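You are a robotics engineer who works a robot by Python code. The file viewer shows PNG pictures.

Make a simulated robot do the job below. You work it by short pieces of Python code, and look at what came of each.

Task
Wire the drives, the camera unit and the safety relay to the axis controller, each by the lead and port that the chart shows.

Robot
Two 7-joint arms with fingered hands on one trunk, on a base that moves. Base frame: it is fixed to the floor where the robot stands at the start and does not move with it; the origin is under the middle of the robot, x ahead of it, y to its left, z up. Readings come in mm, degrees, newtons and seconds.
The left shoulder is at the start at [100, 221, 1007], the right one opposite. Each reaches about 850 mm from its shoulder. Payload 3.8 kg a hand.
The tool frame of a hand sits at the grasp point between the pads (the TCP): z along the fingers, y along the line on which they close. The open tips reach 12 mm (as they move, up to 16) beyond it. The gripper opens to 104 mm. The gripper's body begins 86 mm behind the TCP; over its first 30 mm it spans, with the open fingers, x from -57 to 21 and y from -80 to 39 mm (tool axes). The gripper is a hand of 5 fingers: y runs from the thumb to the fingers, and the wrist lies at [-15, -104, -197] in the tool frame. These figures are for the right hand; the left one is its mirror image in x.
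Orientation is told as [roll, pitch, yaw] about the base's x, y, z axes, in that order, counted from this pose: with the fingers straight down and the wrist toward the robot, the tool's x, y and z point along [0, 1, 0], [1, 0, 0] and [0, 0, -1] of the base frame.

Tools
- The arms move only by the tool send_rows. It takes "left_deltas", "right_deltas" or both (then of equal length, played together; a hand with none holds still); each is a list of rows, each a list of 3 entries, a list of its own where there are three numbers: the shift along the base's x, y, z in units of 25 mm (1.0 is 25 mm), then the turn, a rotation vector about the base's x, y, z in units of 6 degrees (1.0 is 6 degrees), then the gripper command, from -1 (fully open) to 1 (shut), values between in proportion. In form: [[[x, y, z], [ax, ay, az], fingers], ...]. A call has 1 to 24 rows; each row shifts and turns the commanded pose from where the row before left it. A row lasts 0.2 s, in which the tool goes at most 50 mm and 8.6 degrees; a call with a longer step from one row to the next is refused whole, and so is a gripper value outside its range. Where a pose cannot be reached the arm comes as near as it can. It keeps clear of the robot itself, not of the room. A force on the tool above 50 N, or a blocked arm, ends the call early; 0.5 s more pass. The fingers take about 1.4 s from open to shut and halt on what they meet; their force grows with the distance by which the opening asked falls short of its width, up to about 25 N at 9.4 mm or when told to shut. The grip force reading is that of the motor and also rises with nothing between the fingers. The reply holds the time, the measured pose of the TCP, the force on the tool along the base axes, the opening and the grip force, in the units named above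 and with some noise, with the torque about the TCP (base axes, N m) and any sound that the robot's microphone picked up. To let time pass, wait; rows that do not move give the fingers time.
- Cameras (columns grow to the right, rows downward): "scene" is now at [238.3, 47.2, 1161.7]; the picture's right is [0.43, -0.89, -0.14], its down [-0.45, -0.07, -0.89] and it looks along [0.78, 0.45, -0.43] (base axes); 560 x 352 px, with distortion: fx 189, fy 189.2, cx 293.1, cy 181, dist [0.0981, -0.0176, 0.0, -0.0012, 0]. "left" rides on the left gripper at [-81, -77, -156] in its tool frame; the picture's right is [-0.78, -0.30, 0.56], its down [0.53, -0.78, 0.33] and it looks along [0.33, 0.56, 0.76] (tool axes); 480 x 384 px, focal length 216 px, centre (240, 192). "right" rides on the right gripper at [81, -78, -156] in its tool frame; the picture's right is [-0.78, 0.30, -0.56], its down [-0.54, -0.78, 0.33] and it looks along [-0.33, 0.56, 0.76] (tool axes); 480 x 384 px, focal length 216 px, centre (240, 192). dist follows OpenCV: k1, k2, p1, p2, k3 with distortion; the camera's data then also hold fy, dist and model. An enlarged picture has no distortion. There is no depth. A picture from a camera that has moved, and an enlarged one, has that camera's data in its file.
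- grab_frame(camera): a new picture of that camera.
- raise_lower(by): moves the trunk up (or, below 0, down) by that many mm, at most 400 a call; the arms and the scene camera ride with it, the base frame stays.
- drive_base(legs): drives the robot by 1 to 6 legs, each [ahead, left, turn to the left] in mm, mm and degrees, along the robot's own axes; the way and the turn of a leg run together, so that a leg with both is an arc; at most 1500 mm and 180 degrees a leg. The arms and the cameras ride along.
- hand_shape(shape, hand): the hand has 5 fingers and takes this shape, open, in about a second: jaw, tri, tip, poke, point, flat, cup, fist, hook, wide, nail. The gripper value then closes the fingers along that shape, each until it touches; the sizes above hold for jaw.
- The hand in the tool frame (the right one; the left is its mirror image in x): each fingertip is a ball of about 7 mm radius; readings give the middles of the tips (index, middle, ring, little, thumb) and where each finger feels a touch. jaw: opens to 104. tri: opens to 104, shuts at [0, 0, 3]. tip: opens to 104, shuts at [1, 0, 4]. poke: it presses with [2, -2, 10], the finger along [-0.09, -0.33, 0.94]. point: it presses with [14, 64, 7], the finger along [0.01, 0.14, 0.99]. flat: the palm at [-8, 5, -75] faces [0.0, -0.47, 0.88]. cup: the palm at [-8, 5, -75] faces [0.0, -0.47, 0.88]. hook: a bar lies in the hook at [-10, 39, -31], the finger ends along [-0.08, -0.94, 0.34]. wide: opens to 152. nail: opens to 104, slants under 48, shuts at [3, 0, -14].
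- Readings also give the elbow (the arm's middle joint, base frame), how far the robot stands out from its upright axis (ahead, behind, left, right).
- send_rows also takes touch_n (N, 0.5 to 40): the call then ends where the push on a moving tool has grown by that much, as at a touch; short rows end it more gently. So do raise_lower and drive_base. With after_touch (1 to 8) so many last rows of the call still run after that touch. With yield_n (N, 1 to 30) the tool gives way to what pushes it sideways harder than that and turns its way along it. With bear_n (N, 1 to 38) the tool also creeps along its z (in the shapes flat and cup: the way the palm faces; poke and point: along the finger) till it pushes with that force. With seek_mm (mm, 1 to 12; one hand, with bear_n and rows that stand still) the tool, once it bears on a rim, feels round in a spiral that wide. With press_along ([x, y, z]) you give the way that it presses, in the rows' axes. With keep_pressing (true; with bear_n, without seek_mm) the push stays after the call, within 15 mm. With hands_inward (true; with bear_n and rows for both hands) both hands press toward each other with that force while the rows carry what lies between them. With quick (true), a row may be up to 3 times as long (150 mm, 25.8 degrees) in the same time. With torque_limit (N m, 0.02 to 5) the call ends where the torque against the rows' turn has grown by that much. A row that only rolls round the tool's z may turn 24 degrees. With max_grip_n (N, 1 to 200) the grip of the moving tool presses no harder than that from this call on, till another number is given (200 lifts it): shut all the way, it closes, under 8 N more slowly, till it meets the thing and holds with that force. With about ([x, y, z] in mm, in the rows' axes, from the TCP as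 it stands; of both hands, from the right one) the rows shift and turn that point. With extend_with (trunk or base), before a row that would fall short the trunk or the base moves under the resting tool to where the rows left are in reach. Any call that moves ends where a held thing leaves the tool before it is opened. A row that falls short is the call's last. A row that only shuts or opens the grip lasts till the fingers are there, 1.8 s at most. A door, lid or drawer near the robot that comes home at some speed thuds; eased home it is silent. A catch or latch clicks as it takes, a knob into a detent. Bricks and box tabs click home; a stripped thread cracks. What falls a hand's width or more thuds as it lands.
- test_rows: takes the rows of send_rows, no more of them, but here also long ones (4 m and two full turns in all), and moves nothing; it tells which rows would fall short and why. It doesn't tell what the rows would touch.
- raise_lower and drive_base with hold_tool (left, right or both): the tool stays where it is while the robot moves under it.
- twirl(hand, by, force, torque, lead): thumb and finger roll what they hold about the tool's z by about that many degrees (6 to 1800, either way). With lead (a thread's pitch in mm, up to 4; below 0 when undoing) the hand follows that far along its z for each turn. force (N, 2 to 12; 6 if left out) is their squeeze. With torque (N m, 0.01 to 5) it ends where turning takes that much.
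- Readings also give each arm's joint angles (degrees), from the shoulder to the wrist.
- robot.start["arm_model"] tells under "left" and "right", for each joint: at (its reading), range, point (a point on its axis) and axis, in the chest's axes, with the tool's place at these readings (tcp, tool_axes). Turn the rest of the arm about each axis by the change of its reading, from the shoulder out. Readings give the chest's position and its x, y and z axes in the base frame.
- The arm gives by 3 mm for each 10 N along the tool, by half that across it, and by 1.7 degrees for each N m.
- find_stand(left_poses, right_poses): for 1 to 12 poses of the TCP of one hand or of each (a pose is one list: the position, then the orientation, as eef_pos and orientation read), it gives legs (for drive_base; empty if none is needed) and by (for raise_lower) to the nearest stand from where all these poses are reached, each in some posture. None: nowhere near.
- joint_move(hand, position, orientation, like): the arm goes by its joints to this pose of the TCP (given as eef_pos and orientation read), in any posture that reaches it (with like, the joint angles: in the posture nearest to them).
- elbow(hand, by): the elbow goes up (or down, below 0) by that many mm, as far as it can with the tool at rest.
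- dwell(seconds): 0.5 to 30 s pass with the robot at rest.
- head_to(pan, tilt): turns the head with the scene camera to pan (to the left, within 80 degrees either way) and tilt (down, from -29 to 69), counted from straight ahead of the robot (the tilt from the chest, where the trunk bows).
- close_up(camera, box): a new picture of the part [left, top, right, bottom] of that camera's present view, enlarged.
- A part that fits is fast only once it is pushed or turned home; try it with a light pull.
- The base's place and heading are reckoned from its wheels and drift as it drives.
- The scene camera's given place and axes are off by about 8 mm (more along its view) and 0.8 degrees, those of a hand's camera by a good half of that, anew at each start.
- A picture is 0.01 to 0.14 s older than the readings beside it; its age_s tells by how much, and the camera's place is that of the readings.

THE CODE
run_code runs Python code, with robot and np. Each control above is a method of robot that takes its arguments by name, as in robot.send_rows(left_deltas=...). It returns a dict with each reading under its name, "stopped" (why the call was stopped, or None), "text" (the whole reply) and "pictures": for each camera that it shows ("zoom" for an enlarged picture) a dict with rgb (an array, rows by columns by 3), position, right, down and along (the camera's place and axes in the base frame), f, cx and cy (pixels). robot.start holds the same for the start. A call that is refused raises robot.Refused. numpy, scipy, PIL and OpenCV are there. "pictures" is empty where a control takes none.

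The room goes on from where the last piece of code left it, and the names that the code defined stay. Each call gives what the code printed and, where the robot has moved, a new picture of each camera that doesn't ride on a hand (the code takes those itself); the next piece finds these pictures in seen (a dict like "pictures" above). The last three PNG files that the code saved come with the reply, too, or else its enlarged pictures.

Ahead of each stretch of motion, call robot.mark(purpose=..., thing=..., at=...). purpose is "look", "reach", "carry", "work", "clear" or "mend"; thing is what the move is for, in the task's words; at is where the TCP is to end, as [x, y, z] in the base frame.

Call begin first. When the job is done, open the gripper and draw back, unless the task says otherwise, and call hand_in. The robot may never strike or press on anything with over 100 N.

Request:
begin()

```text
The code runs in /workdir/runs/start0.
time: 0.0
left_eef_pos: [334.8, 381.1, 1266.1]
left_orientation: [0.0, -0.1, 0.0]
left_force: [-1.2, -0.1, -0.5]
left_moment: [-0.02, -0.03, -0.02]
left_gripper_width: 103.9
left_grip_force: 0.1
left_shape: jaw
left_fingertips: [[-5.4, 58.9, 2.9], [10.6, 58.6, 3.9], [28.0, 60.5, 0.3], [42.9, 56.5, -19.2], [0.1, -59.0, 2.0]]
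left_joint angles: [31.7, 121.2, 49.0, 82.3, 117.6, -112.7, 17.2]
left_elbow: [80.0, 459.9, 1176.3]
right_eef_pos: [431.0, -5.9, 1307.1]
right_orientation: [0.0, 0.0, -0.1]
right_force: [-0.3, -0.5, 0.0]
right_moment: [-0.01, 0.0, 0.0]
right_gripper_width: 103.5
right_grip_force: 0.0
right_shape: jaw
right_fingertips: [[6.2, 58.1, 3.6], [-10.6, 59.0, 5.0], [-27.6, 59.3, 0.1], [-42.3, 57.2, -19.6], [-0.8, -59.2, 1.4]]
right_joint angles: [167.8, 7.1, -77.5, 52.8, 99.5, -115.2, 50.3]
right_elbow: [245.7, -227.8, 1262.4]
trunk travel left (down, up): [-104.0, 352.0]
robot x, y, heading: [0.5, -0.3, 0.2]
stands out: [507.0, 316.0, 530.0, 304.0]
chest position: [61.8, 0.9, 1019.1]
chest axes: [[0.9484, 0.0, -0.3171], [0.0, 1.0, -0.0001], [0.3171, 0.0001, 0.9484]]
head pan, tilt: [27.1, 9.4]
at 0 s; pictures: scene
```

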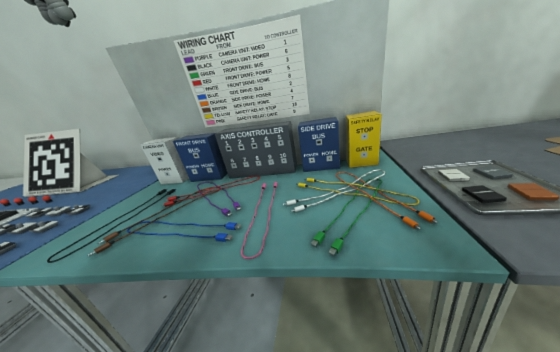

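```python
from PIL import Image
import cv2, json
print(robot.start.keys())
p=robot.start['pictures']['scene']
print({k:v for k,v in p.items() if k!='rgb'})
print(robot.start['arm_model'])
def save(p,name,scale=1):
    im=Image.fromarray(p['rgb'])
    if scale!=1: im=im.resize((int(im.width*scale),int(im.height*scale)),Image.LANCZOS)
    im.save(name)
z1=robot.close_up(camera='scene',box=[170,10,320,130])
z2=robot.close_up(camera='scene',box=[135,105,295,195])
z3=robot.close_up(camera='scene',box=[270,100,400,185])
for i,z in enumerate([z1,z2,z3]):
    q=z['pictures']['zoom']; print(q['rgb'].shape,{k:v for k,v in q.items() if k!='rgb'})
    save(q,f'z{i}.png',1.5)
```

```text
dict_keys(['stopped', 'text', 'time', 'left_eef_pos', 'left_orientation', 'left_force', 'left_moment', 'left_gripper_width', 'left_grip_force', 'left_shape', 'left_fingertips', 'left_joint angles', 'left_elbow', 'right_eef_pos', 'right_orientation', 'right_force', 'right_moment', 'right_gripper_width', 'right_grip_force', 'right_shape', 'right_fingertips', 'right_joint angles', 'right_elbow', 'trunk travel left (down, up)', 'robot x, y, heading', 'stands out', 'chest position', 'chest axes', 'head pan, tilt', 'pictures', 'arm_model'])
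{'position': array([ 238.3,   47.2, 1161.7]), 'right': array([ 0.4325, -0.89  , -0.1445]), 'down': array([-0.4509, -0.0747, -0.8894]), 'along': array([ 0.7808,  0.4498, -0.4337]), 'f': 189.0, 'cx': 293.1, 'cy': 181.0, 'fy': 189.2, 'dist': array([ 0.0981, -0.0176,  0.    , -0.0012,  0.    ]), 'model': 'radial', 'age_s': 0.109}
{'left': {'at': [31.67, 121.22, 49.02, 82.34, 117.58, -112.71, 17.24], 'range': [[-66.0, 170.0], [-23.0, 147.0], [-147.0, 147.0], [2.0, 144.0], [-164.0, 164.0], [-115.0, 115.0], [-172.0, 172.0]], 'point': [[39.7, 152.0, 0.2], [39.7, 221.0, 0.2], [15.8, 295.9, 38.9], [-33.4, 459.1, 155.5], [-23.3, 457.0, 264.0], [17.0, 395.9, 474.7], [62.4, 395.9, 443.5]], 'axis': [[0.0, -1.0, -0.0001], [0.851, 0.0, 0.5252], [0.2723, -0.8551, -0.4412], [0.937, 0.34, -0.0806], [-0.1807, 0.274, -0.9446], [-0.1688, -0.9548, -0.2447], [-0.824, 0.0005, 0.5666]], 'slides': [False, False, False, False, False, False, False], 'tcp': [178.6, 380.8, 320.8], 'tool_axes': [[0.0009, 1.0, 0.0005], [0.9484, -0.001, 0.3171], [0.3171, 0.0002, -0.9484]]}, 'right': {'at': [167.8, 7.14, -77.46, 52.81, 99.52, -115.17, 50.32], 'range': [[-66.0, 170.0], [-23.0, 147.0], [-147.0, 147.0], [2.0, 144.0], [-164.0, 164.0], [-115.0, 115.0], [-172.0, 172.0]], 'point': [[39.7, -152.2, 0.2], [39.7, -221.2, 0.2], [58.0, -232.1, 85.1], [95.3, -228.9, 288.3], [101.3, -176.0, 383.5], [96.3, -20.7, 543.4], [141.6, -20.8, 512.3]], 'axis': [[0.0, -1.0, -0.0001], [0.9775, 0.0001, -0.211], [0.2094, -0.1243, 0.9699], [-0.9598, -0.2156, 0.1796], [-0.0222, 0.6964, 0.7173], [0.4347, -0.6394, 0.6342], [0.8243, -0.0012, -0.5662]], 'slides': [False, False, False, False, False, False, False], 'tcp': [258.0, -5.9, 389.6], 'tool_axes': [[0.0017, 1.0, 0.0003], [0.9482, -0.0017, 0.3176], [0.3176, -0.0003, -0.9482]]}}
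(350, 560, 3) {'position': array([ 238.3,   47.2, 1161.7]), 'right': array([ 0.4325, -0.89  , -0.1445]), 'down': array([-0.4509, -0.0747, -0.8894]), 'along': array([ 0.7808,  0.4498, -0.4337]), 'f': 591.1, 'cx': 422.6, 'cy': 502.8, 'age_s': 0.109}
(350, 560, 3) {'position': array([ 238.3,   47.2, 1161.7]), 'right': array([ 0.4325, -0.89  , -0.1445]), 'down': array([-0.4509, -0.0747, -0.8894]), 'along': array([ 0.7808,  0.4498, -0.4337]), 'f': 699.0, 'cx': 552.7, 'cy': 287.3, 'age_s': 0.109}
(350, 560, 3) {'position': array([ 238.3,   47.2, 1161.7]), 'right': array([ 0.4325, -0.89  , -0.1445]), 'down': array([-0.4509, -0.0747, -0.8894]), 'along': array([ 0.7808,  0.4498, -0.4337]), 'f': 792.7, 'cx': 109.7, 'cy': 333.0, 'age_s': 0.109}
at 0 s; pictures: z0.png, z1.png, z2.png
```

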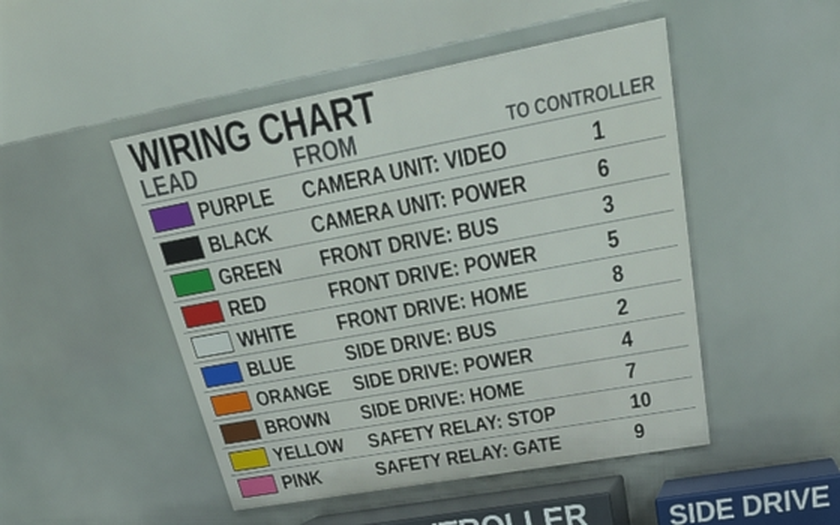

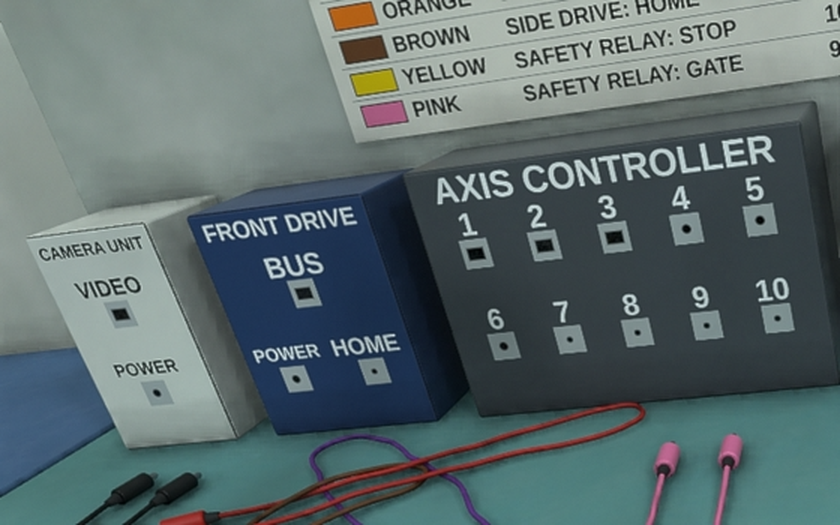

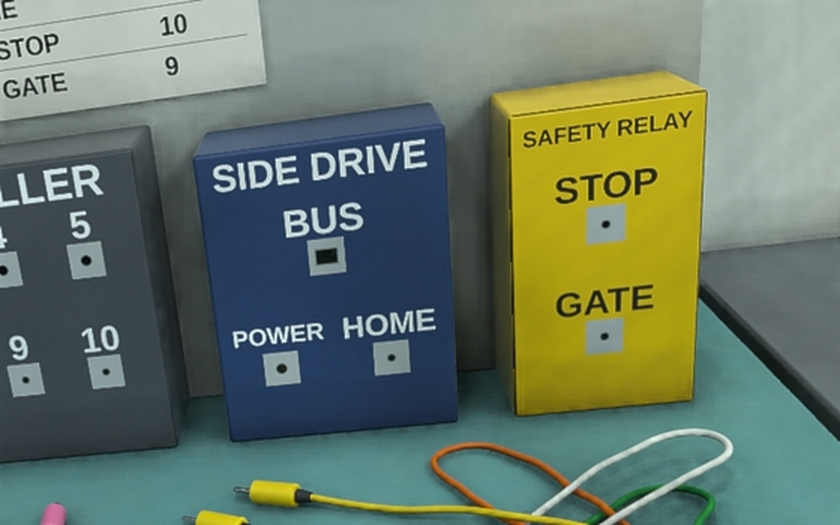

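```python
z1=robot.close_up(camera='scene',box=[30,165,210,280])
z2=robot.close_up(camera='scene',box=[170,165,320,265])
z3=robot.close_up(camera='scene',box=[280,160,445,265])
for i,z in enumerate([z1,z2,z3]):
    q=z['pictures']['zoom']; print(q['rgb'].shape,{k:v for k,v in q.items() if k!='rgb'})
    save(q,f'z{i}.png',2)
```

```text
(350, 560, 3) {'position': array([ 238.3,   47.2, 1161.7]), 'right': array([ 0.4325, -0.89  , -0.1445]), 'down': array([-0.4509, -0.0747, -0.8894]), 'along': array([ 0.7808,  0.4498, -0.4337]), 'f': 596.9, 'cx': 778.6, 'cy': 49.5, 'age_s': 0.109}
(350, 560, 3) {'position': array([ 238.3,   47.2, 1161.7]), 'right': array([ 0.4325, -0.89  , -0.1445]), 'down': array([-0.4509, -0.0747, -0.8894]), 'along': array([ 0.7808,  0.4498, -0.4337]), 'f': 673.5, 'cx': 443.3, 'cy': 56.7, 'age_s': 0.109}
(350, 560, 3) {'position': array([ 238.3,   47.2, 1161.7]), 'right': array([ 0.4325, -0.89  , -0.1445]), 'down': array([-0.4509, -0.0747, -0.8894]), 'along': array([ 0.7808,  0.4498, -0.4337]), 'f': 640.2, 'cx': 56.9, 'cy': 70.9, 'age_s': 0.109}
at 0 s; pictures: z0.png, z1.png, z2.png
```

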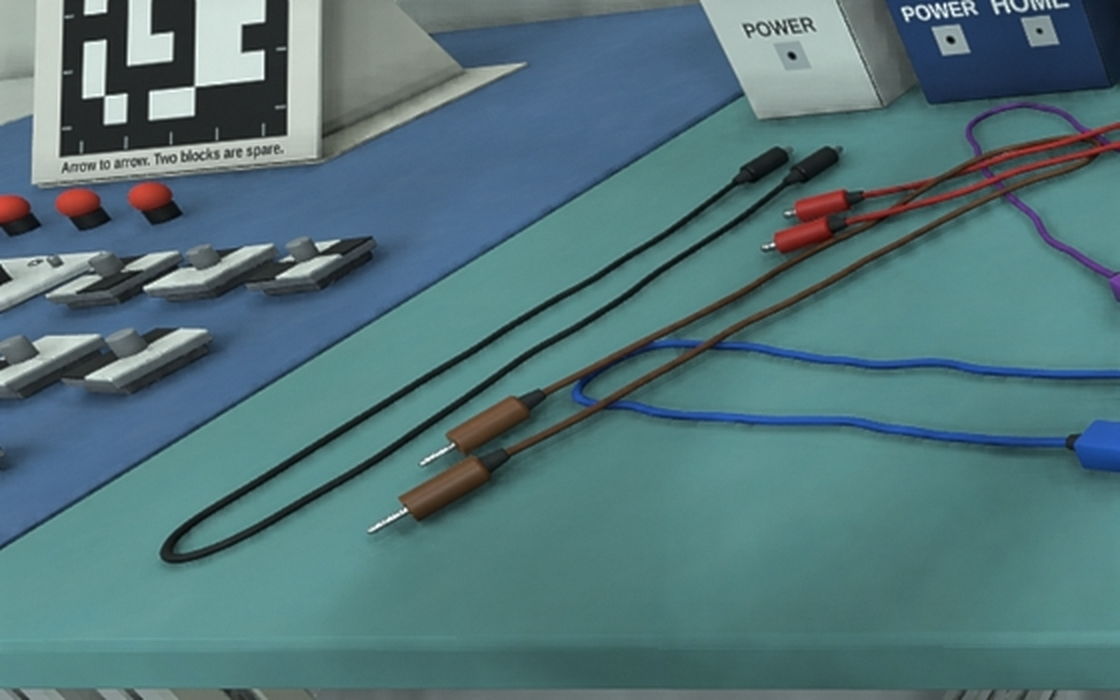

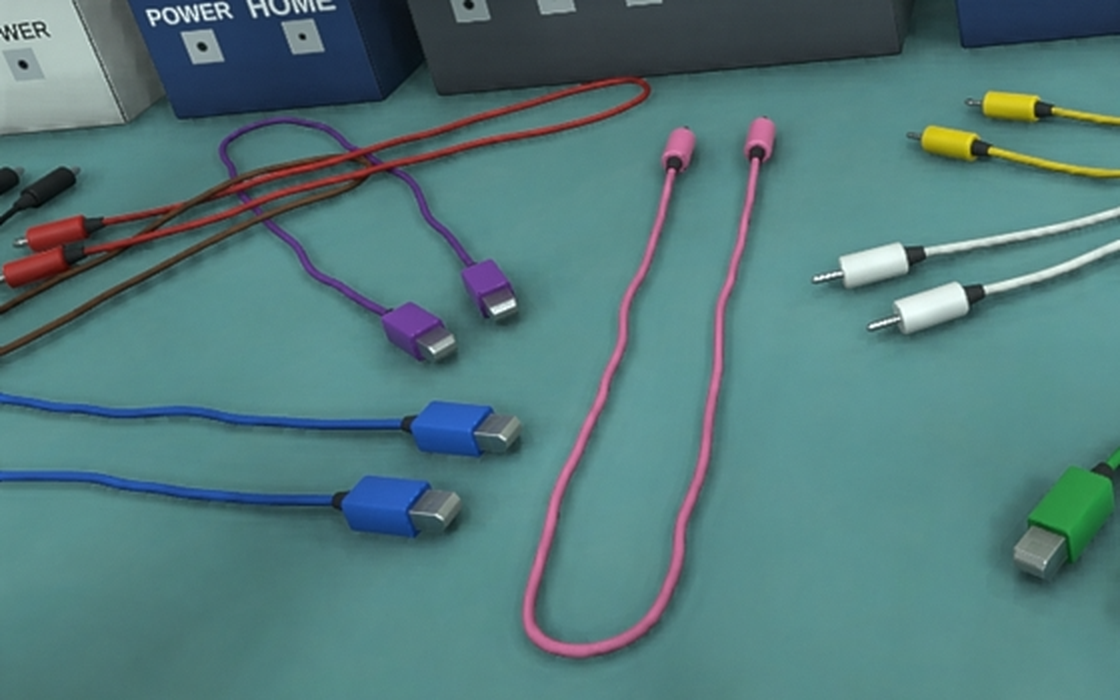

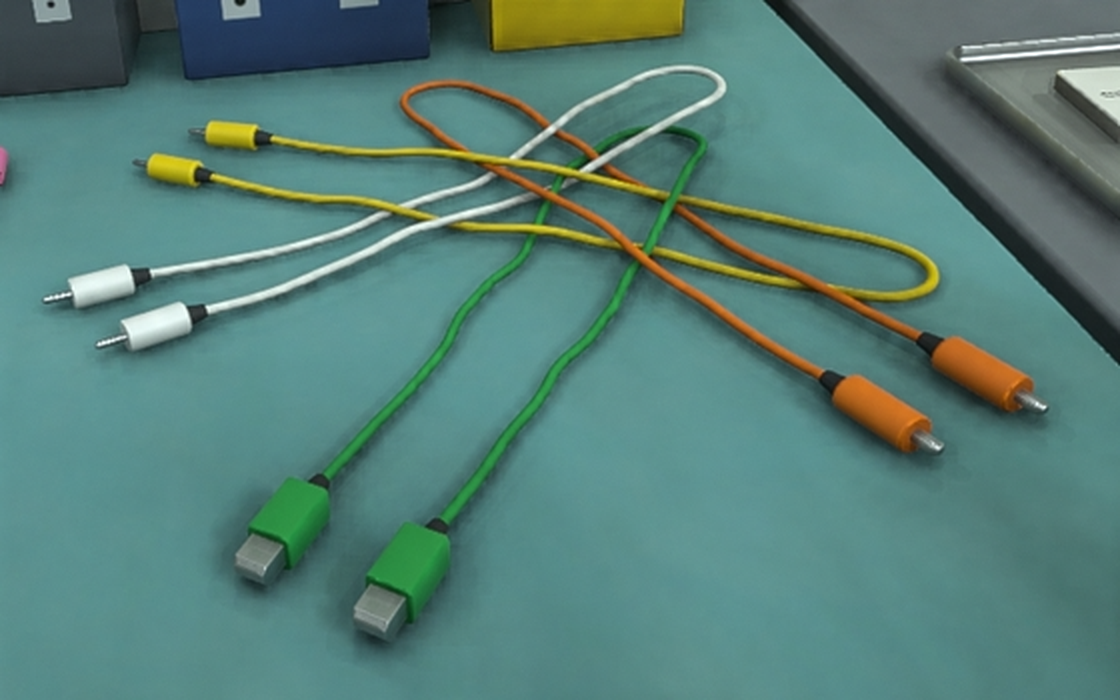

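```python
L0=robot.grab_frame(camera='left')['pictures']['left']
R0=robot.grab_frame(camera='right')['pictures']['right']
S0=robot.grab_frame(camera='scene')['pictures']['scene']
for n,q in [('L',L0),('R',R0),('S',S0)]:
    print({k:v for k,v in q.items() if k!='rgb'})
    save(q,f'{n}.png',2)
```

```text
{'position': array([ 256.6,  300.8, 1421.6]), 'right': array([-0.2964, -0.7771, -0.5551]), 'down': array([-0.7773,  0.534 , -0.3324]), 'along': array([ 0.5548,  0.333 , -0.7624]), 'f': 216.3, 'cx': 240.0, 'cy': 192.0, 'age_s': 0.1}
{'position': array([ 352.2,   77.8, 1462.9]), 'right': array([ 0.2941, -0.777 ,  0.5566]), 'down': array([-0.7775, -0.5332, -0.3335]), 'along': array([ 0.5559, -0.3347, -0.7609]), 'f': 216.3, 'cx': 240.0, 'cy': 192.0, 'age_s': 0.134}
{'position': array([ 238.3,   47.2, 1161.7]), 'right': array([ 0.4325, -0.89  , -0.1445]), 'down': array([-0.4509, -0.0747, -0.8894]), 'along': array([ 0.7808,  0.4498, -0.4337]), 'f': 189.0, 'cx': 293.1, 'cy': 181.0, 'fy': 189.2, 'dist': array([ 0.0981, -0.0176,  0.    , -0.0012,  0.    ]), 'model': 'radial', 'age_s': 0.109}
at 0 s; pictures: L.png, R.png, S.png
```

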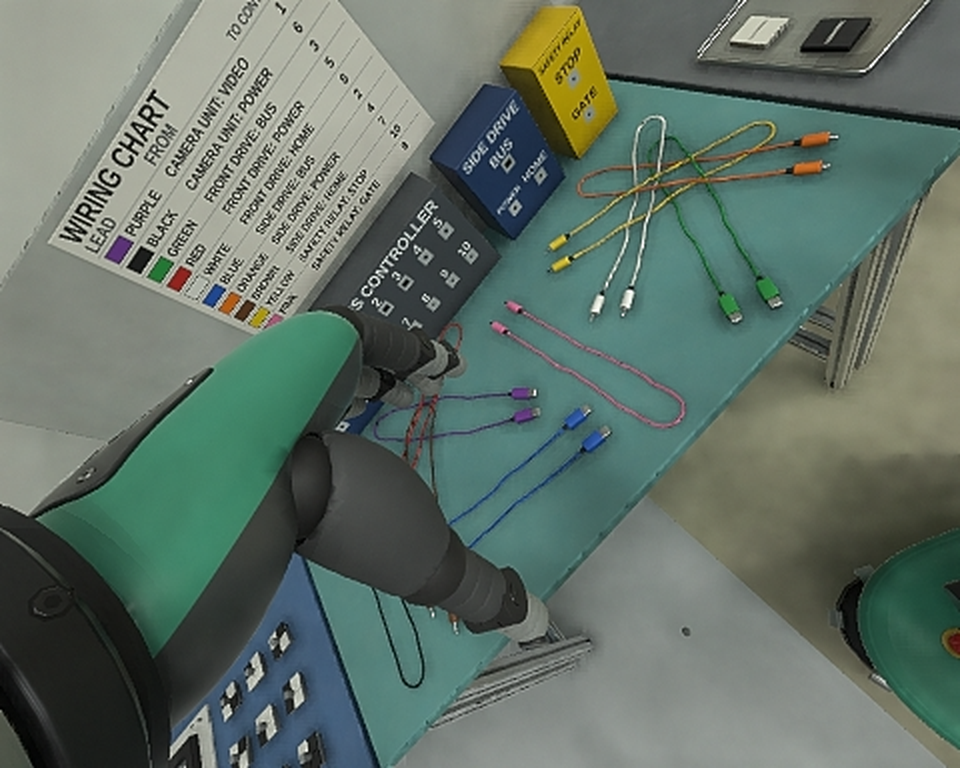

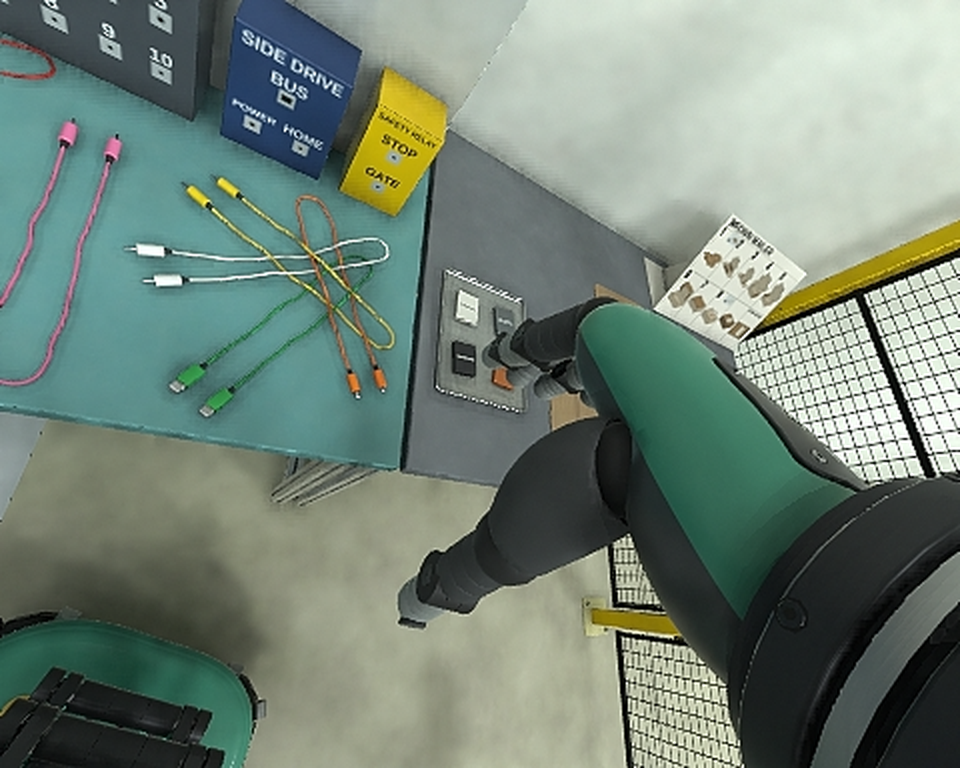

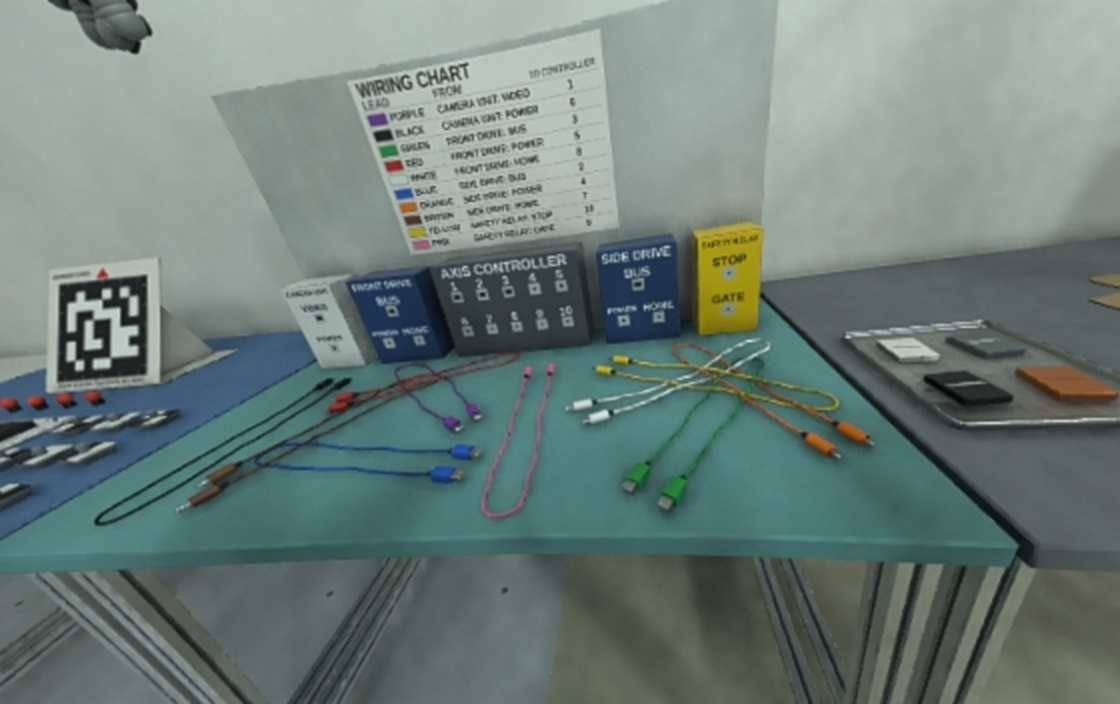

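```python
np.set_printoptions(precision=1,suppress=True,linewidth=160)
def ray(p,u,v):
    fy=p.get('fy',p['f'])
    if 'dist' in p and p['dist'] is not None:
        K=np.array([[p['f'],0,p['cx']],[0,fy,p['cy']],[0,0,1]])
        x,y=cv2.undistortPoints(np.array([[[u,v]]],float),K,np.array(p['dist'],float))[0,0]
    else:
        x,y=(u-p['cx'])/p['f'],(v-p['cy'])/fy
    d=np.array(p['right'])*x+np.array(p['down'])*y+np.array(p['along'])
    return np.array(p['position'],float),d/np.linalg.norm(d)
def proj(p,X):
    d=np.asarray(X,float)-p['position']
    c=np.array([d@p['right'],d@p['down'],d@p['along']])
    x,y=c[0]/c[2],c[1]/c[2]
    if 'dist' in p and p['dist'] is not None:
        k1,k2,p1,p2,k3=p['dist']; r2=x*x+y*y; s=1+k1*r2+k2*r2*r2+k3*r2**3
        x,y=x*s+2*p1*x*y+p2*(r2+2*x*x), y*s+p1*(r2+2*y*y)+2*p2*x*y
    return np.array([p['f']*x+p['cx'],p.get('fy',p['f'])*y+p['cy']])
def tri(rays):
    A=np.zeros((3,3));b=np.zeros(3)
    for o,d in rays:
        M=np.eye(3)-np.outer(d,d);A+=M;b+=M@o
    X=np.linalg.solve(A,b)
    return X,[float(np.linalg.norm(np.cross(X-o,d))) for o,d in rays]
def onz(r,z):
    o,d=r; return o+d*(z-o[2])/d[2]
pts={'STOP':[(729,273),(574,79),(394,157)],'GATE':[(728,309),(590,114),(379,186)],'sBUS':[(638,284),(508,162),(287,99)],
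'sPOW':[(624,320),(516,208),(253,124)],'sHOME':[(658,317),(541,176),(301,147)],'10':[(567,321),(469,257),(161,72)],'9':[(542,324),(453,279),(110,46)],
'green1':[(640,474),(729,305),(190,377)],'green2':[(675,490),(768,290),(218,400)],'orange1':[(819,444),(807,168),(353,383)],'orange2':[(853,434),(817,140),(380,377)],
'pink1':[(527,372),(499,327),(68,133)],'pink2':[(550,370),(514,307),(114,149)],'white1':[(582,405),(598,302),(150,250)],'white2':[(599,417),(628,298),(168,281)]}
for k,v in pts.items():
    X,e=tri([ray(p,u/2,w/2) for p,(u,w) in zip([S0,L0,R0],v)])
    print(k,X,np.array(e))
```

```text
STOP [1009.4  148.4  954.1] [0.7 2.7 3.1]
GATE [1011.5  147.8  881. ] [0.2 3.7 3.7]
sBUS [951.2 309.2 955.7] [1.5 2.  2.2]
sPOW [940.3 343.6 881.3] [0.4 3.3 3.6]
sHOME [966.6 276.6 880. ] [1.6 3.7 4.1]
10 [905.3 461.7 889. ] [0.8 1.1 1.3]
9 [881.1 510.1 892.3] [2.4 3.1 3.6]
green1 [554.6 182.4 844.2] [1.  1.5 2.3]
green2 [544.6 139.4 843.7] [1.6 2.6 3.8]
orange1 [668.    4.6 841.2] [1.2 1.6 2.7]
orange2 [701.3 -29.2 838.6] [1.6 3.9 5.4]
pink1 [762.1 482.3 839.3] [2.7 2.3 2.7]
pink2 [783.4 441.9 836.1] [3.  2.5 3.3]
white1 [677.9 317.7 842.6] [3.7 3.7 3. ]
white2 [653.6 277.9 841.8] [2.6 2.7 2.5]
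at 0 s; pictures: none, as the robot has not moved
```

```python
ZT=833
def P(u,v,z=ZT,p=S0): return onz(ray(p,u/2,v/2),z)
fe=[P(1015,535),P(600,541),P(300,549),P(20,558)]
print(np.array(fe))
print('box bottoms',np.array([P(325,367),P(362,364),P(383,362),P(440,358),P(458,355),P(587,345),P(606,342),P(680,337),P(700,334),P(757,330)]))
print('right edge',P(762,298),P(1015,535),'left',P(0,537),P(315,362))
print('L view: edge',np.array([P(955,130,p=L0),P(790,333,p=L0),P(600,545,p=L0),P(430,728,p=L0)]))
print('L view: boxes',np.array([P(617,110,p=L0),P(580,157,p=L0),P(564,174,p=L0),P(514,238,p=L0),P(499,256,p=L0)]))
print('R view: edge',np.array([P(400,466,p=R0),P(0,407,p=R0)]))
print('R view: boxes',np.array([P(396,214,p=R0),P(341,189,p=R0),P(318,178,p=R0),P(221,133,p=R0),P(193,119,p=R0)]))
```

```text
[[ 596.5 -126.9  833. ]
 [ 465.1  195.1  833. ]
 [ 354.7  510.1  833. ]
 [ 238.5  853.3  833. ]]
box bottoms [[ 698.  1025.3  833. ]
 [ 728.7  936.1  833. ]
 [ 747.3  887.5  833. ]
 [ 790.7  749.9  833. ]
 [ 812.   714.8  833. ]
 [ 907.3  423.6  833. ]
 [ 928.   386.6  833. ]
 [ 971.9  235.2  833. ]
 [ 991.4  198.5  833. ]
 [1021.5   94.4  833. ]]
right edge [1220.6   99.9  833. ] [ 596.5 -126.9  833. ] left [240.4 945.3 833. ] [ 713.8 1089.8  833. ]
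L view: edge [[ 599.6 -116.3  833. ]
 [ 484.5  150.2  833. ]
 [ 360.3  479.7  833. ]
 [ 238.8  819.   833. ]]
L view: boxes [[1027.7   97.5  833. ]
 [ 991.4  196.6  833. ]
 [ 982.8  236.8  833. ]
 [ 930.   378.6  833. ]
 [ 916.5  421.2  833. ]]
R view: edge [[ 592.8 -120.7  833. ]
 [ 437.1  303.   833. ]]
R view: boxes [[1038.8   99.7  833. ]
 [1000.   201.7  833. ]
 [ 986.4  241.1  833. ]
 [ 933.4  385.4  833. ]
 [ 921.7  423.   833. ]]
at 0 s; pictures: none, as the robot has not moved
```

```python
def zoom(cam,u,v,w=None):
    W,H=(560,352) if cam=='scene' else (480,384)
    if w is None: w=W/6
    h=w*H/W
    l=min(max(u-w/2,0),W-w); t=min(max(v-h/2,0),H-h)
    return robot.close_up(camera=cam,box=[float(l),float(t),float(l+w),float(t+h)])['pictures']['zoom']
def mosaic(ps,name,cols=2,scale=1):
    ims=[Image.fromarray(p['rgb'] if isinstance(p,dict) else p) for p in ps]
    ims=[im.resize((int(im.width*scale),int(im.height*scale)),Image.LANCZOS) for im in ims]
    w=max(i.width for i in ims);h=max(i.height for i in ims)
    rows=(len(ims)+cols-1)//cols
    M=Image.new('RGB',(w*cols,h*rows))
    for k,im in enumerate(ims): M.paste(im,((k%cols)*w,(k//cols)*h))
    M.save(name)
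a=[zoom('scene',328,242,60),zoom('scene',228,222,60),zoom('scene',420,220,60),zoom('scene',108,245,60)]
for q in a: print(q['f'],q['rgb'].shape)
mosaic(a,'a.png',2,1.2)
b=[zoom('scene',243,155,60),zoom('scene',275,155,60),zoom('scene',320,152,60),zoom('scene',178,165,70)]
mosaic(b,'b.png',2,1.2)
c=[zoom('left',374,148),zoom('left',280,207),zoom('right',100,193),zoom('right',160,135,110)]
mosaic(c,'c.png',2,1.3)
```

```text
1785.6 (350, 560, 3)
1763.6 (350, 560, 3)
1785.6 (350, 560, 3)
1819.8 (350, 560, 3)
at 0 s; pictures: a.png, b.png, c.png
```

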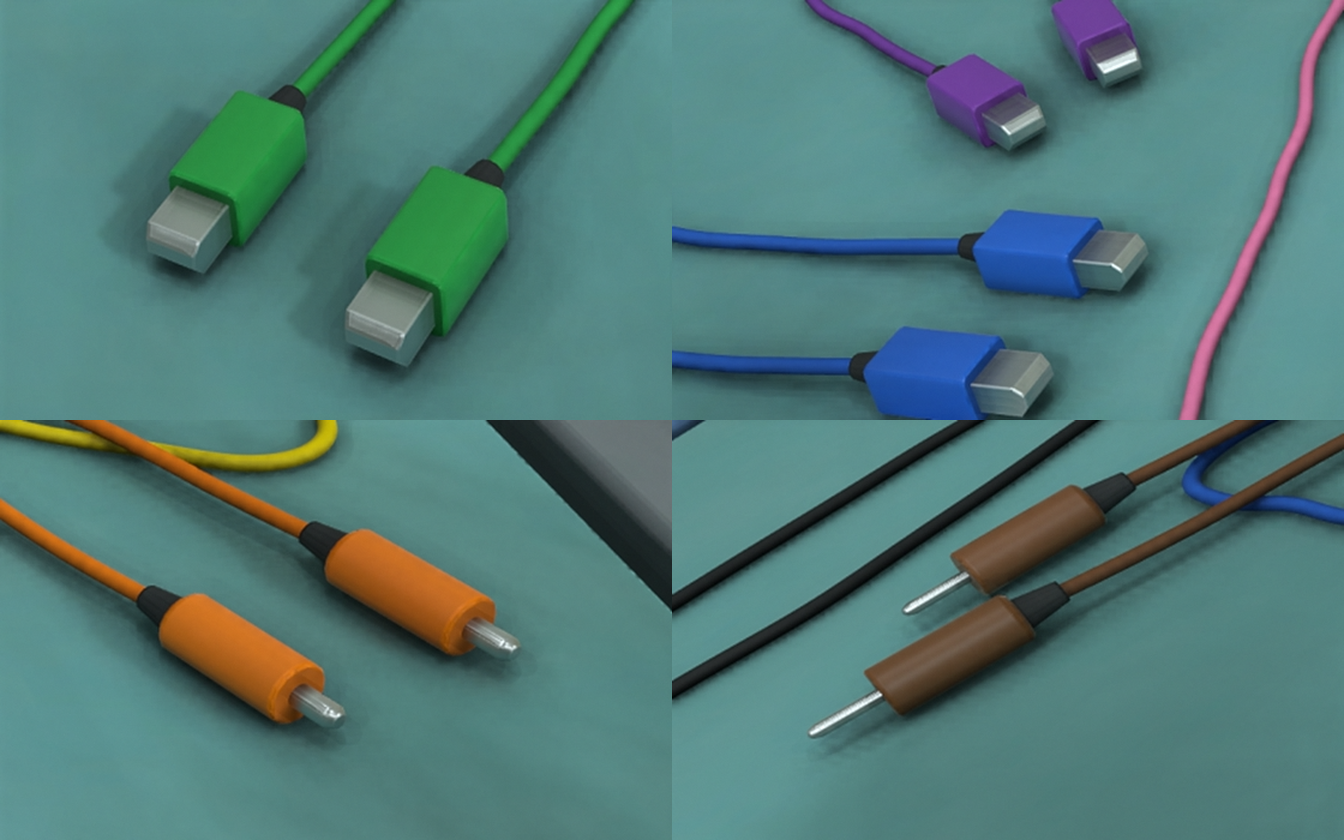

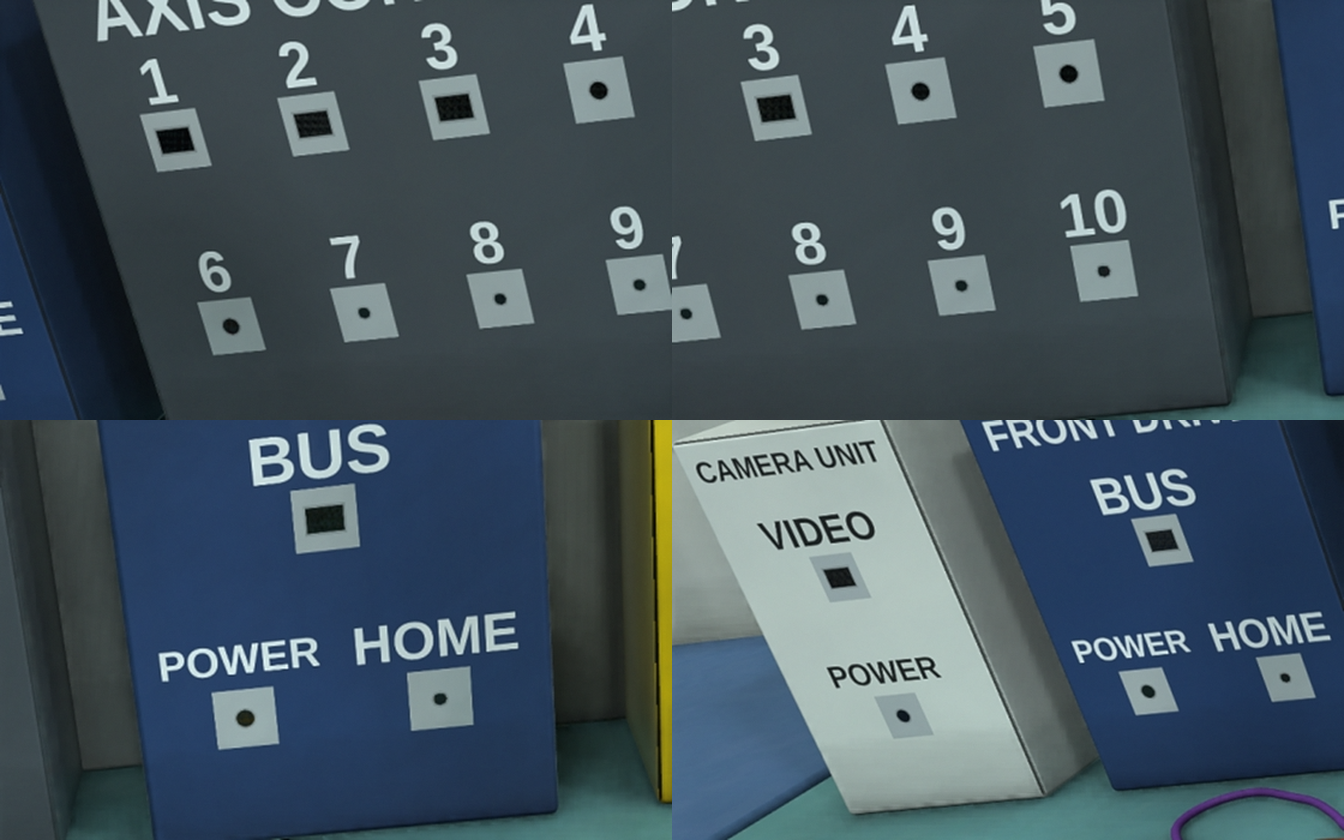

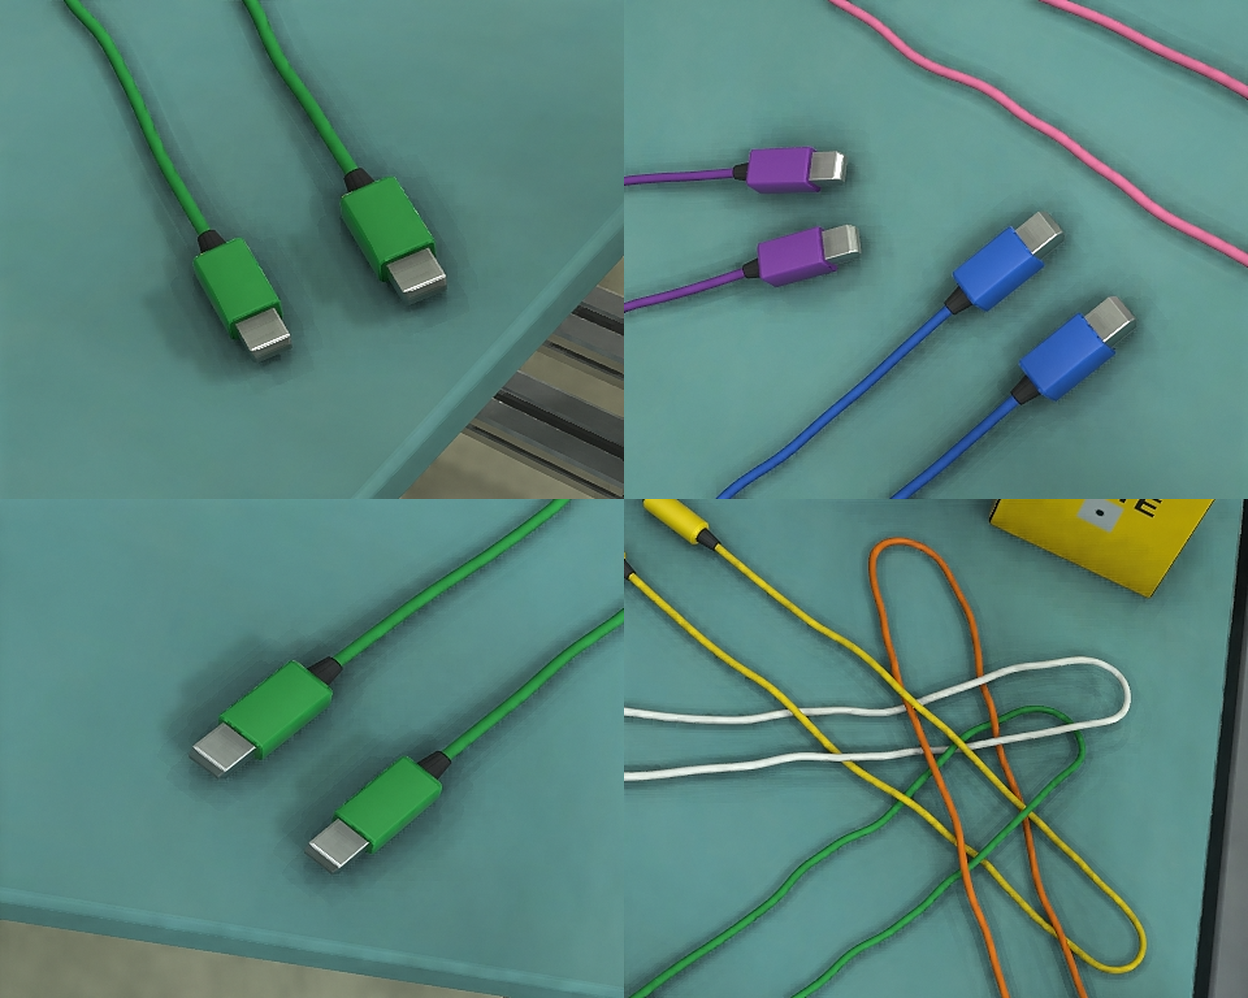

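```python
TH=np.radians(20.5)
def Rz(a): return np.array([[np.cos(a),-np.sin(a),0],[np.sin(a),np.cos(a),0],[0,0,1]])
RT=Rz(TH)
def T(X): return RT.T@np.asarray(X,float)
def B(X): return RT@np.asarray(X,float)
def onplane(r,n,c):
    o,d=r; return o+d*(c-n@o)/(n@d)
def projN(p,X):
    d=X-p['position']; c=np.stack([d@p['right'],d@p['down'],d@p['along']],-1)
    x,y=c[...,0]/c[...,2],c[...,1]/c[...,2]
    if 'dist' in p:
        k1,k2,p1,p2,k3=p['dist']; r2=x*x+y*y; s=1+k1*r2+k2*r2*r2
        x,y=x*s+2*p1*x*y+p2*(r2+2*x*x), y*s+p1*(r2+2*y*y)+2*p2*x*y
    return p['f']*x+p['cx'],p.get('fy',p['f'])*y+p['cy'],c[...,2]
def topmap(ps,z,u0=480,u1=1080,v0=-350,v1=820,res=1.0):
    U,V=np.meshgrid(np.arange(u1,u0,-res),np.arange(v1,v0,-res),indexing='ij')
    X=np.stack([U,V,np.full_like(U,z)],-1)@RT.T
    out=np.zeros(U.shape+(3,),np.uint8)
    for p in ps:
        x,y,dd=projN(p,X); h,w=p['rgb'].shape[:2]
        m=(x>1)&(x<w-2)&(y>1)&(y<h-2)&(dd>0)
        im=cv2.remap(p['rgb'],(x-.5).astype(np.float32),(y-.5).astype(np.float32),cv2.INTER_LINEAR)
        out[m]=im[m]
    for u in range(500,int(u1),100):
        r=int((u1-u)/res); out[r,::4]=255; cv2.putText(out,str(u),(2,r-2),0,0.4,(255,255,255),1)
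    for v in range(-300,int(v1),100):
        c=int((v1-v)/res); out[::4,c]=255; cv2.putText(out,str(v),(c+2,out.shape[0]-4),0,0.4,(255,255,255),1)
    return out
zs=[zoom('scene',u,v,140) for u,v in [(90,235),(160,200),(220,215),(290,215),(380,205),(340,240),(220,250)]]
Image.fromarray(topmap([S0]+zs,837)).save('map.png')
nU=RT[:,0]
for k,(u,v) in {'relay top':(697,232),'relay top r':(763,226),'ctrl top':(431,268),'ctrl top r':(585,251),'side top':(598,250),'cam top':(283,287),'front top':(347,280),
  'VIDEO':(319,318),'cPOW':(334,348),'fBUS':(391,310),'fPOW':(388,342),'fHOME':(419,340),'1':(457,296),'5':(561,285),'6':(467,331),'10':(567,321),'sBUS':(638,284),'sPOW':(624,320),'sHOME':(658,317),'STOP':(729,273),'GATE':(728,309)}.items():
    print(k,T(onplane(ray(S0,u/2,v/2),nU,1003)))
print('panel',T(P(762,298)))
```

```text
relay top [1003.  -157.8 1036.4]
relay top r [1003.  -271.4 1029.2]
ctrl top [1003.   375.7 1035. ]
ctrl top r [1003.    54.6 1031. ]
side top [1003.    29.  1029.6]
cam top [1003.   704.8 1028.9]
front top [1003.   561.9 1029.5]
VIDEO [1003.   662.1  955.2]
cPOW [1003.   662.5  882.3]
fBUS [1003.   495.1  956.9]
fPOW [1003.   531.7  884.3]
fHOME [1003.   458.7  882. ]
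1 [1003.   340.1  972.1]
5 [1003.   113.9  970.4]
6 [1003.   342.3  892.1]
10 [1003.   114.9  891.5]
sBUS [1003.   -42.7  953.5]
sPOW [1003.    -7.2  880.2]
sHOME [1003.   -78.1  878.8]
STOP [1003.  -216.5  952.4]
GATE [1003.  -216.5  879.5]
panel [1178.3 -333.8  833. ]
at 0 s; pictures: map.png
```

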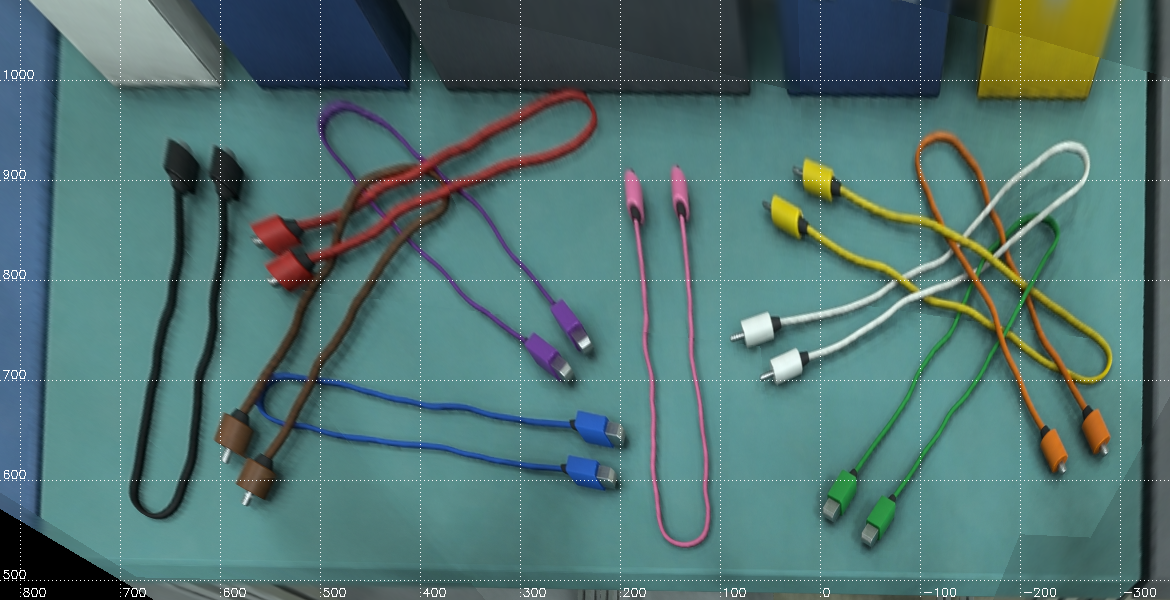

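```python
from scipy.spatial.transform import Rotation as Rot
from scipy.optimize import least_squares
AM=robot.start['arm_model']
R_NOM=np.array([[0,1,0],[1,0,0],[0,0,-1]],float).T
def rpy2R(o): return Rot.from_euler('xyz',o,degrees=True).as_matrix()@R_NOM
def R2rpy(R): return Rot.from_matrix(R@R_NOM.T).as_euler('xyz',degrees=True)
def rod(a,t):
    K=np.array([[0,-a[2],a[1]],[a[2],0,-a[0]],[-a[1],a[0],0]]); return np.eye(3)+np.sin(t)*K+(1-np.cos(t))*K@K
AX={h:np.array([np.array(a)/np.linalg.norm(a) for a in AM[h]['axis']]) for h in AM}
PT={h:np.array(AM[h]['point'],float) for h in AM}
def fk(h,q,full=False):
    m=AM[h]; R=np.eye(3); t=np.zeros(3); axs=[];pts=[]
    for i in range(7):
        axs.append(R@AX[h][i]); pts.append(R@PT[h][i]+t)
        Ri=rod(AX[h][i],np.radians(q[i]-m['at'][i]))
        t=R@(PT[h][i]-Ri@PT[h][i])+t; R=R@Ri
    p=R@np.array(m['tcp'])+t; Rt=R@np.array(m['tool_axes']).T
    return (p,Rt,np.array(axs),np.array(pts)) if full else (p,Rt)
def ik(h,p,R,q0,it=60,marg=3):
    q=np.array(q0,float); lo,hi=np.array(AM[h]['range']).T
    for _ in range(it):
        pp,RR,a,pt=fk(h,q,True)
        e=np.r_[p-pp,200*Rot.from_matrix(R@RR.T).as_rotvec()]
        if np.linalg.norm(e)<0.5: break
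        J=np.r_[np.cross(a,pp-pt).T,200*a.T]
        free=np.ones(7,bool)
        for _k in range(2):
            Jf=J*free
            dq=Jf.T@np.linalg.solve(Jf@Jf.T+400*np.eye(6),e)
            blk=((q<=lo+marg+1e-6)&(dq<0))|((q>=hi-marg-1e-6)&(dq>0))
            if not blk.any(): break
            free&=~blk
        dq=np.degrees(dq); s=np.abs(dq).max()
        if s>20: dq*=20/s
        q=np.clip(q+dq,lo+marg,hi-marg)
    return q,np.linalg.norm(e)
for h in AM:
    p,R,a,pt=fk(h,np.zeros(7),True); print(h,p,'\n',a.round(2),'\n',pt)
np.set_printoptions(precision=2,suppress=True,linewidth=160)
print(robot.start['text'])
```

```text
left [   4.5  206.2 -840.1] 
 [[ 0. -1. -0.]
 [ 1.  0.  0.]
 [-0. -0.  1.]
 [ 0. -1. -0.]
 [-0. -0.  1.]
 [ 0. -1. -0.]
 [-0. -0.  1.]] 
 [[  39.7  152.     0.2]
 [  39.7  221.     0.2]
 [  39.7  221.1  -87.4]
 [  69.3  221.1 -291.8]
 [  39.7  221.1 -396.7]
 [  39.8  221.2 -619.8]
 [  39.8  221.2 -674.9]]
right [   4.7 -205.9 -840.1] 
 [[ 0. -1. -0.]
 [-1.  0. -0.]
 [ 0.  0. -1.]
 [-0. -1. -0.]
 [ 0.  0. -1.]
 [-0. -1. -0.]
 [ 0.  0. -1.]] 
 [[  39.7 -152.2    0.2]
 [  39.7 -221.2    0.2]
 [  39.8 -221.2  -87.3]
 [  69.4 -221.2 -291.8]
 [  39.8 -221.1 -396.8]
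 [  39.9 -221.  -619.8]
 [  39.9 -221.  -674.7]]
time: 0.0
left_eef_pos: [334.8, 381.1, 1266.1]
left_orientation: [0.0, -0.1, 0.0]
left_force: [-1.2, -0.1, -0.5]
left_moment: [-0.02, -0.03, -0.02]
left_gripper_width: 103.9
left_grip_force: 0.1
left_shape: jaw
left_fingertips: [[-5.4, 58.9, 2.9], [10.6, 58.6, 3.9], [28.0, 60.5, 0.3], [42.9, 56.5, -19.2], [0.1, -59.0, 2.0]]
left_joint angles: [31.7, 121.2, 49.0, 82.3, 117.6, -112.7, 17.2]
left_elbow: [80.0, 459.9, 1176.3]
right_eef_pos: [431.0, -5.9, 1307.1]
right_orientation: [0.0, 0.0, -0.1]
right_force: [-0.3, -0.5, 0.0]
right_moment: [-0.01, 0.0, 0.0]
right_gripper_width: 103.5
right_grip_force: 0.0
right_shape: jaw
right_fingertips: [[6.2, 58.1, 3.6], [-10.6, 59.0, 5.0], [-27.6, 59.3, 0.1], [-42.3, 57.2, -19.6], [-0.8, -59.2, 1.4]]
right_joint angles: [167.8, 7.1, -77.5, 52.8, 99.5, -115.2, 50.3]
right_elbow: [245.7, -227.8, 1262.4]
trunk travel left (down, up): [-104.0, 352.0]
robot x, y, heading: [0.5, -0.3, 0.2]
stands out: [507.0, 316.0, 530.0, 304.0]
chest position: [61.8, 0.9, 1019.1]
chest axes: [[0.9484, 0.0, -0.3171], [0.0, 1.0, -0.0001], [0.3171, 0.0001, 0.9484]]
head pan, tilt: [27.1, 9.4]
at 0 s; pictures: none, as the robot has not moved
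```

```python
a=robot.close_up(camera='right',box=[0,200,230,384])['pictures']['zoom']
b=robot.close_up(camera='left',box=[290,200,480,352])['pictures']['zoom']
c=robot.close_up(camera='scene',box=[0,250,280,352])['pictures']['zoom']
d=robot.close_up(camera='scene',box=[280,250,560,352])['pictures']['zoom']
mosaic([a,b,c,d],'a.png',2,1.2)
```

```text
at 0 s; pictures: a.png
```

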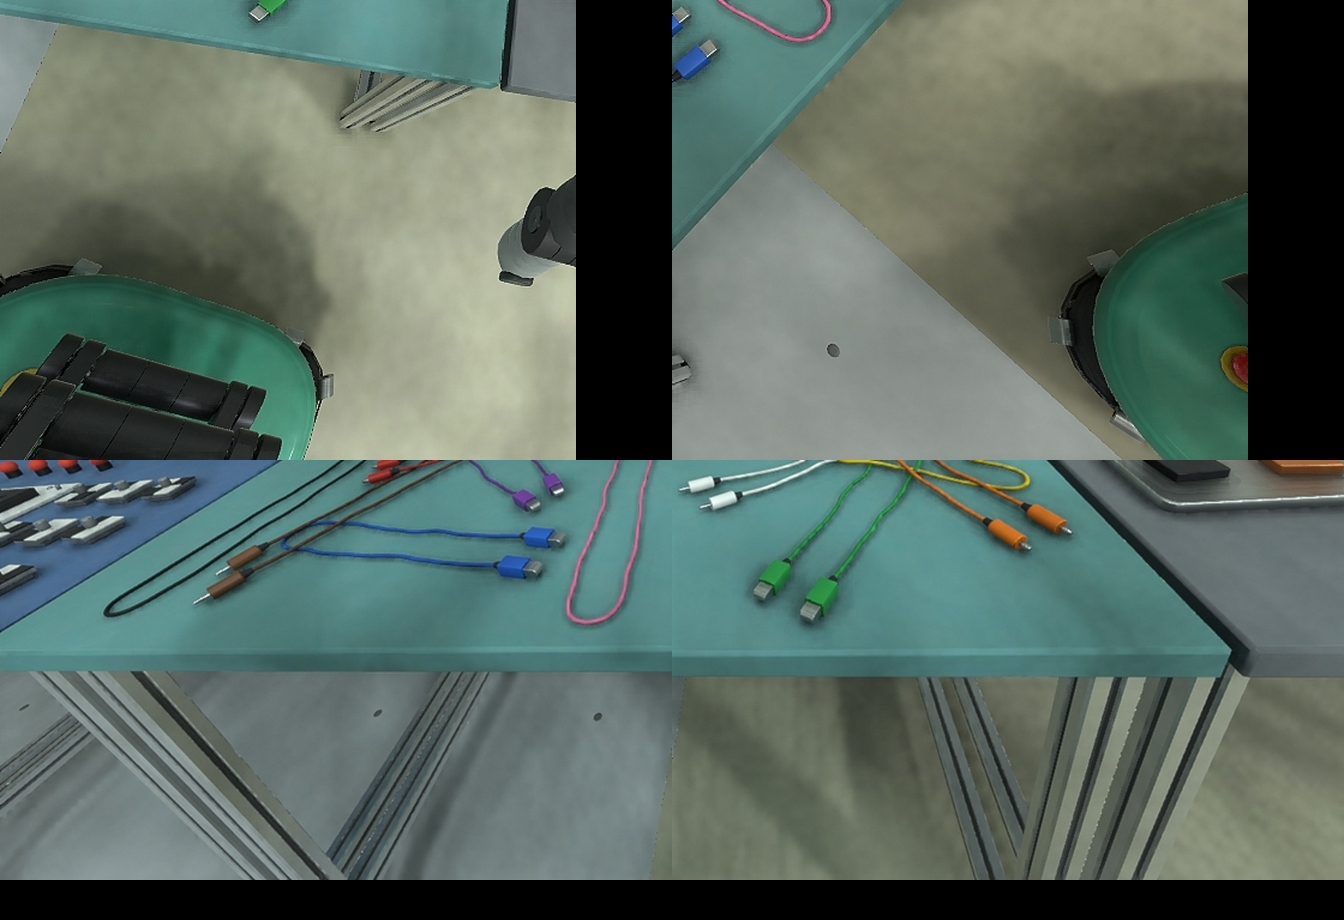

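```python
robot.mark(purpose='reach',thing='black lead plug',at=[float(x) for x in B([905,597,843])])
r=robot.hand_shape(shape='tip',hand='left')
print(r['text'])
q=robot.grab_frame(camera='left')['pictures']['left']; save(q,'L.png',2)
s=robot.close_up(camera='scene',box=[0,0,140,88])['pictures']['zoom']; save(s,'S.png',1.5)
```

```text
time: 0.9
left_eef_pos: [334.7, 381.1, 1266.2]
left_orientation: [0.0, -0.1, 0.1]
left_force: [-0.8, 0.0, -0.4]
left_moment: [-0.01, 0.01, 0.03]
left_gripper_width: 103.0
left_grip_force: 0.2
left_shape: tip
left_fingertips: [[-1.4, 58.2, 2.6], [9.0, -5.1, -43.2], [24.9, -7.7, -49.7], [35.8, -8.9, -56.0], [0.1, -59.0, 2.0]]
left_joint angles: [31.7, 121.2, 49.0, 82.3, 117.6, -112.7, 17.2]
left_elbow: [80.0, 459.9, 1176.3]
right_eef_pos: [430.9, -6.0, 1307.1]
right_orientation: [0.0, 0.0, -0.1]
right_force: [-0.3, -0.7, 0.3]
right_moment: [0.0, -0.01, 0.0]
right_gripper_width: 103.5
right_grip_force: 0.1
right_shape: jaw
right_fingertips: [[6.2, 58.1, 3.6], [-10.6, 59.0, 5.0], [-27.6, 59.3, 0.1], [-42.3, 57.2, -19.6], [-0.8, -59.2, 1.4]]
right_joint angles: [167.8, 7.1, -77.5, 52.8, 99.5, -115.2, 50.3]
right_elbow: [245.7, -227.8, 1262.4]
trunk travel left (down, up): [-104.0, 352.0]
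robot x, y, heading: [0.5, -0.3, 0.2]
stands out: [507.0, 316.0, 530.0, 304.0]
chest position: [61.8, 0.9, 1019.1]
chest axes: [[0.9484, 0.0, -0.317], [0.0, 1.0, -0.0001], [0.317, 0.0001, 0.9484]]
head pan, tilt: [27.1, 9.4]
at 1 s; pictures: scene, L.png, S.png
```

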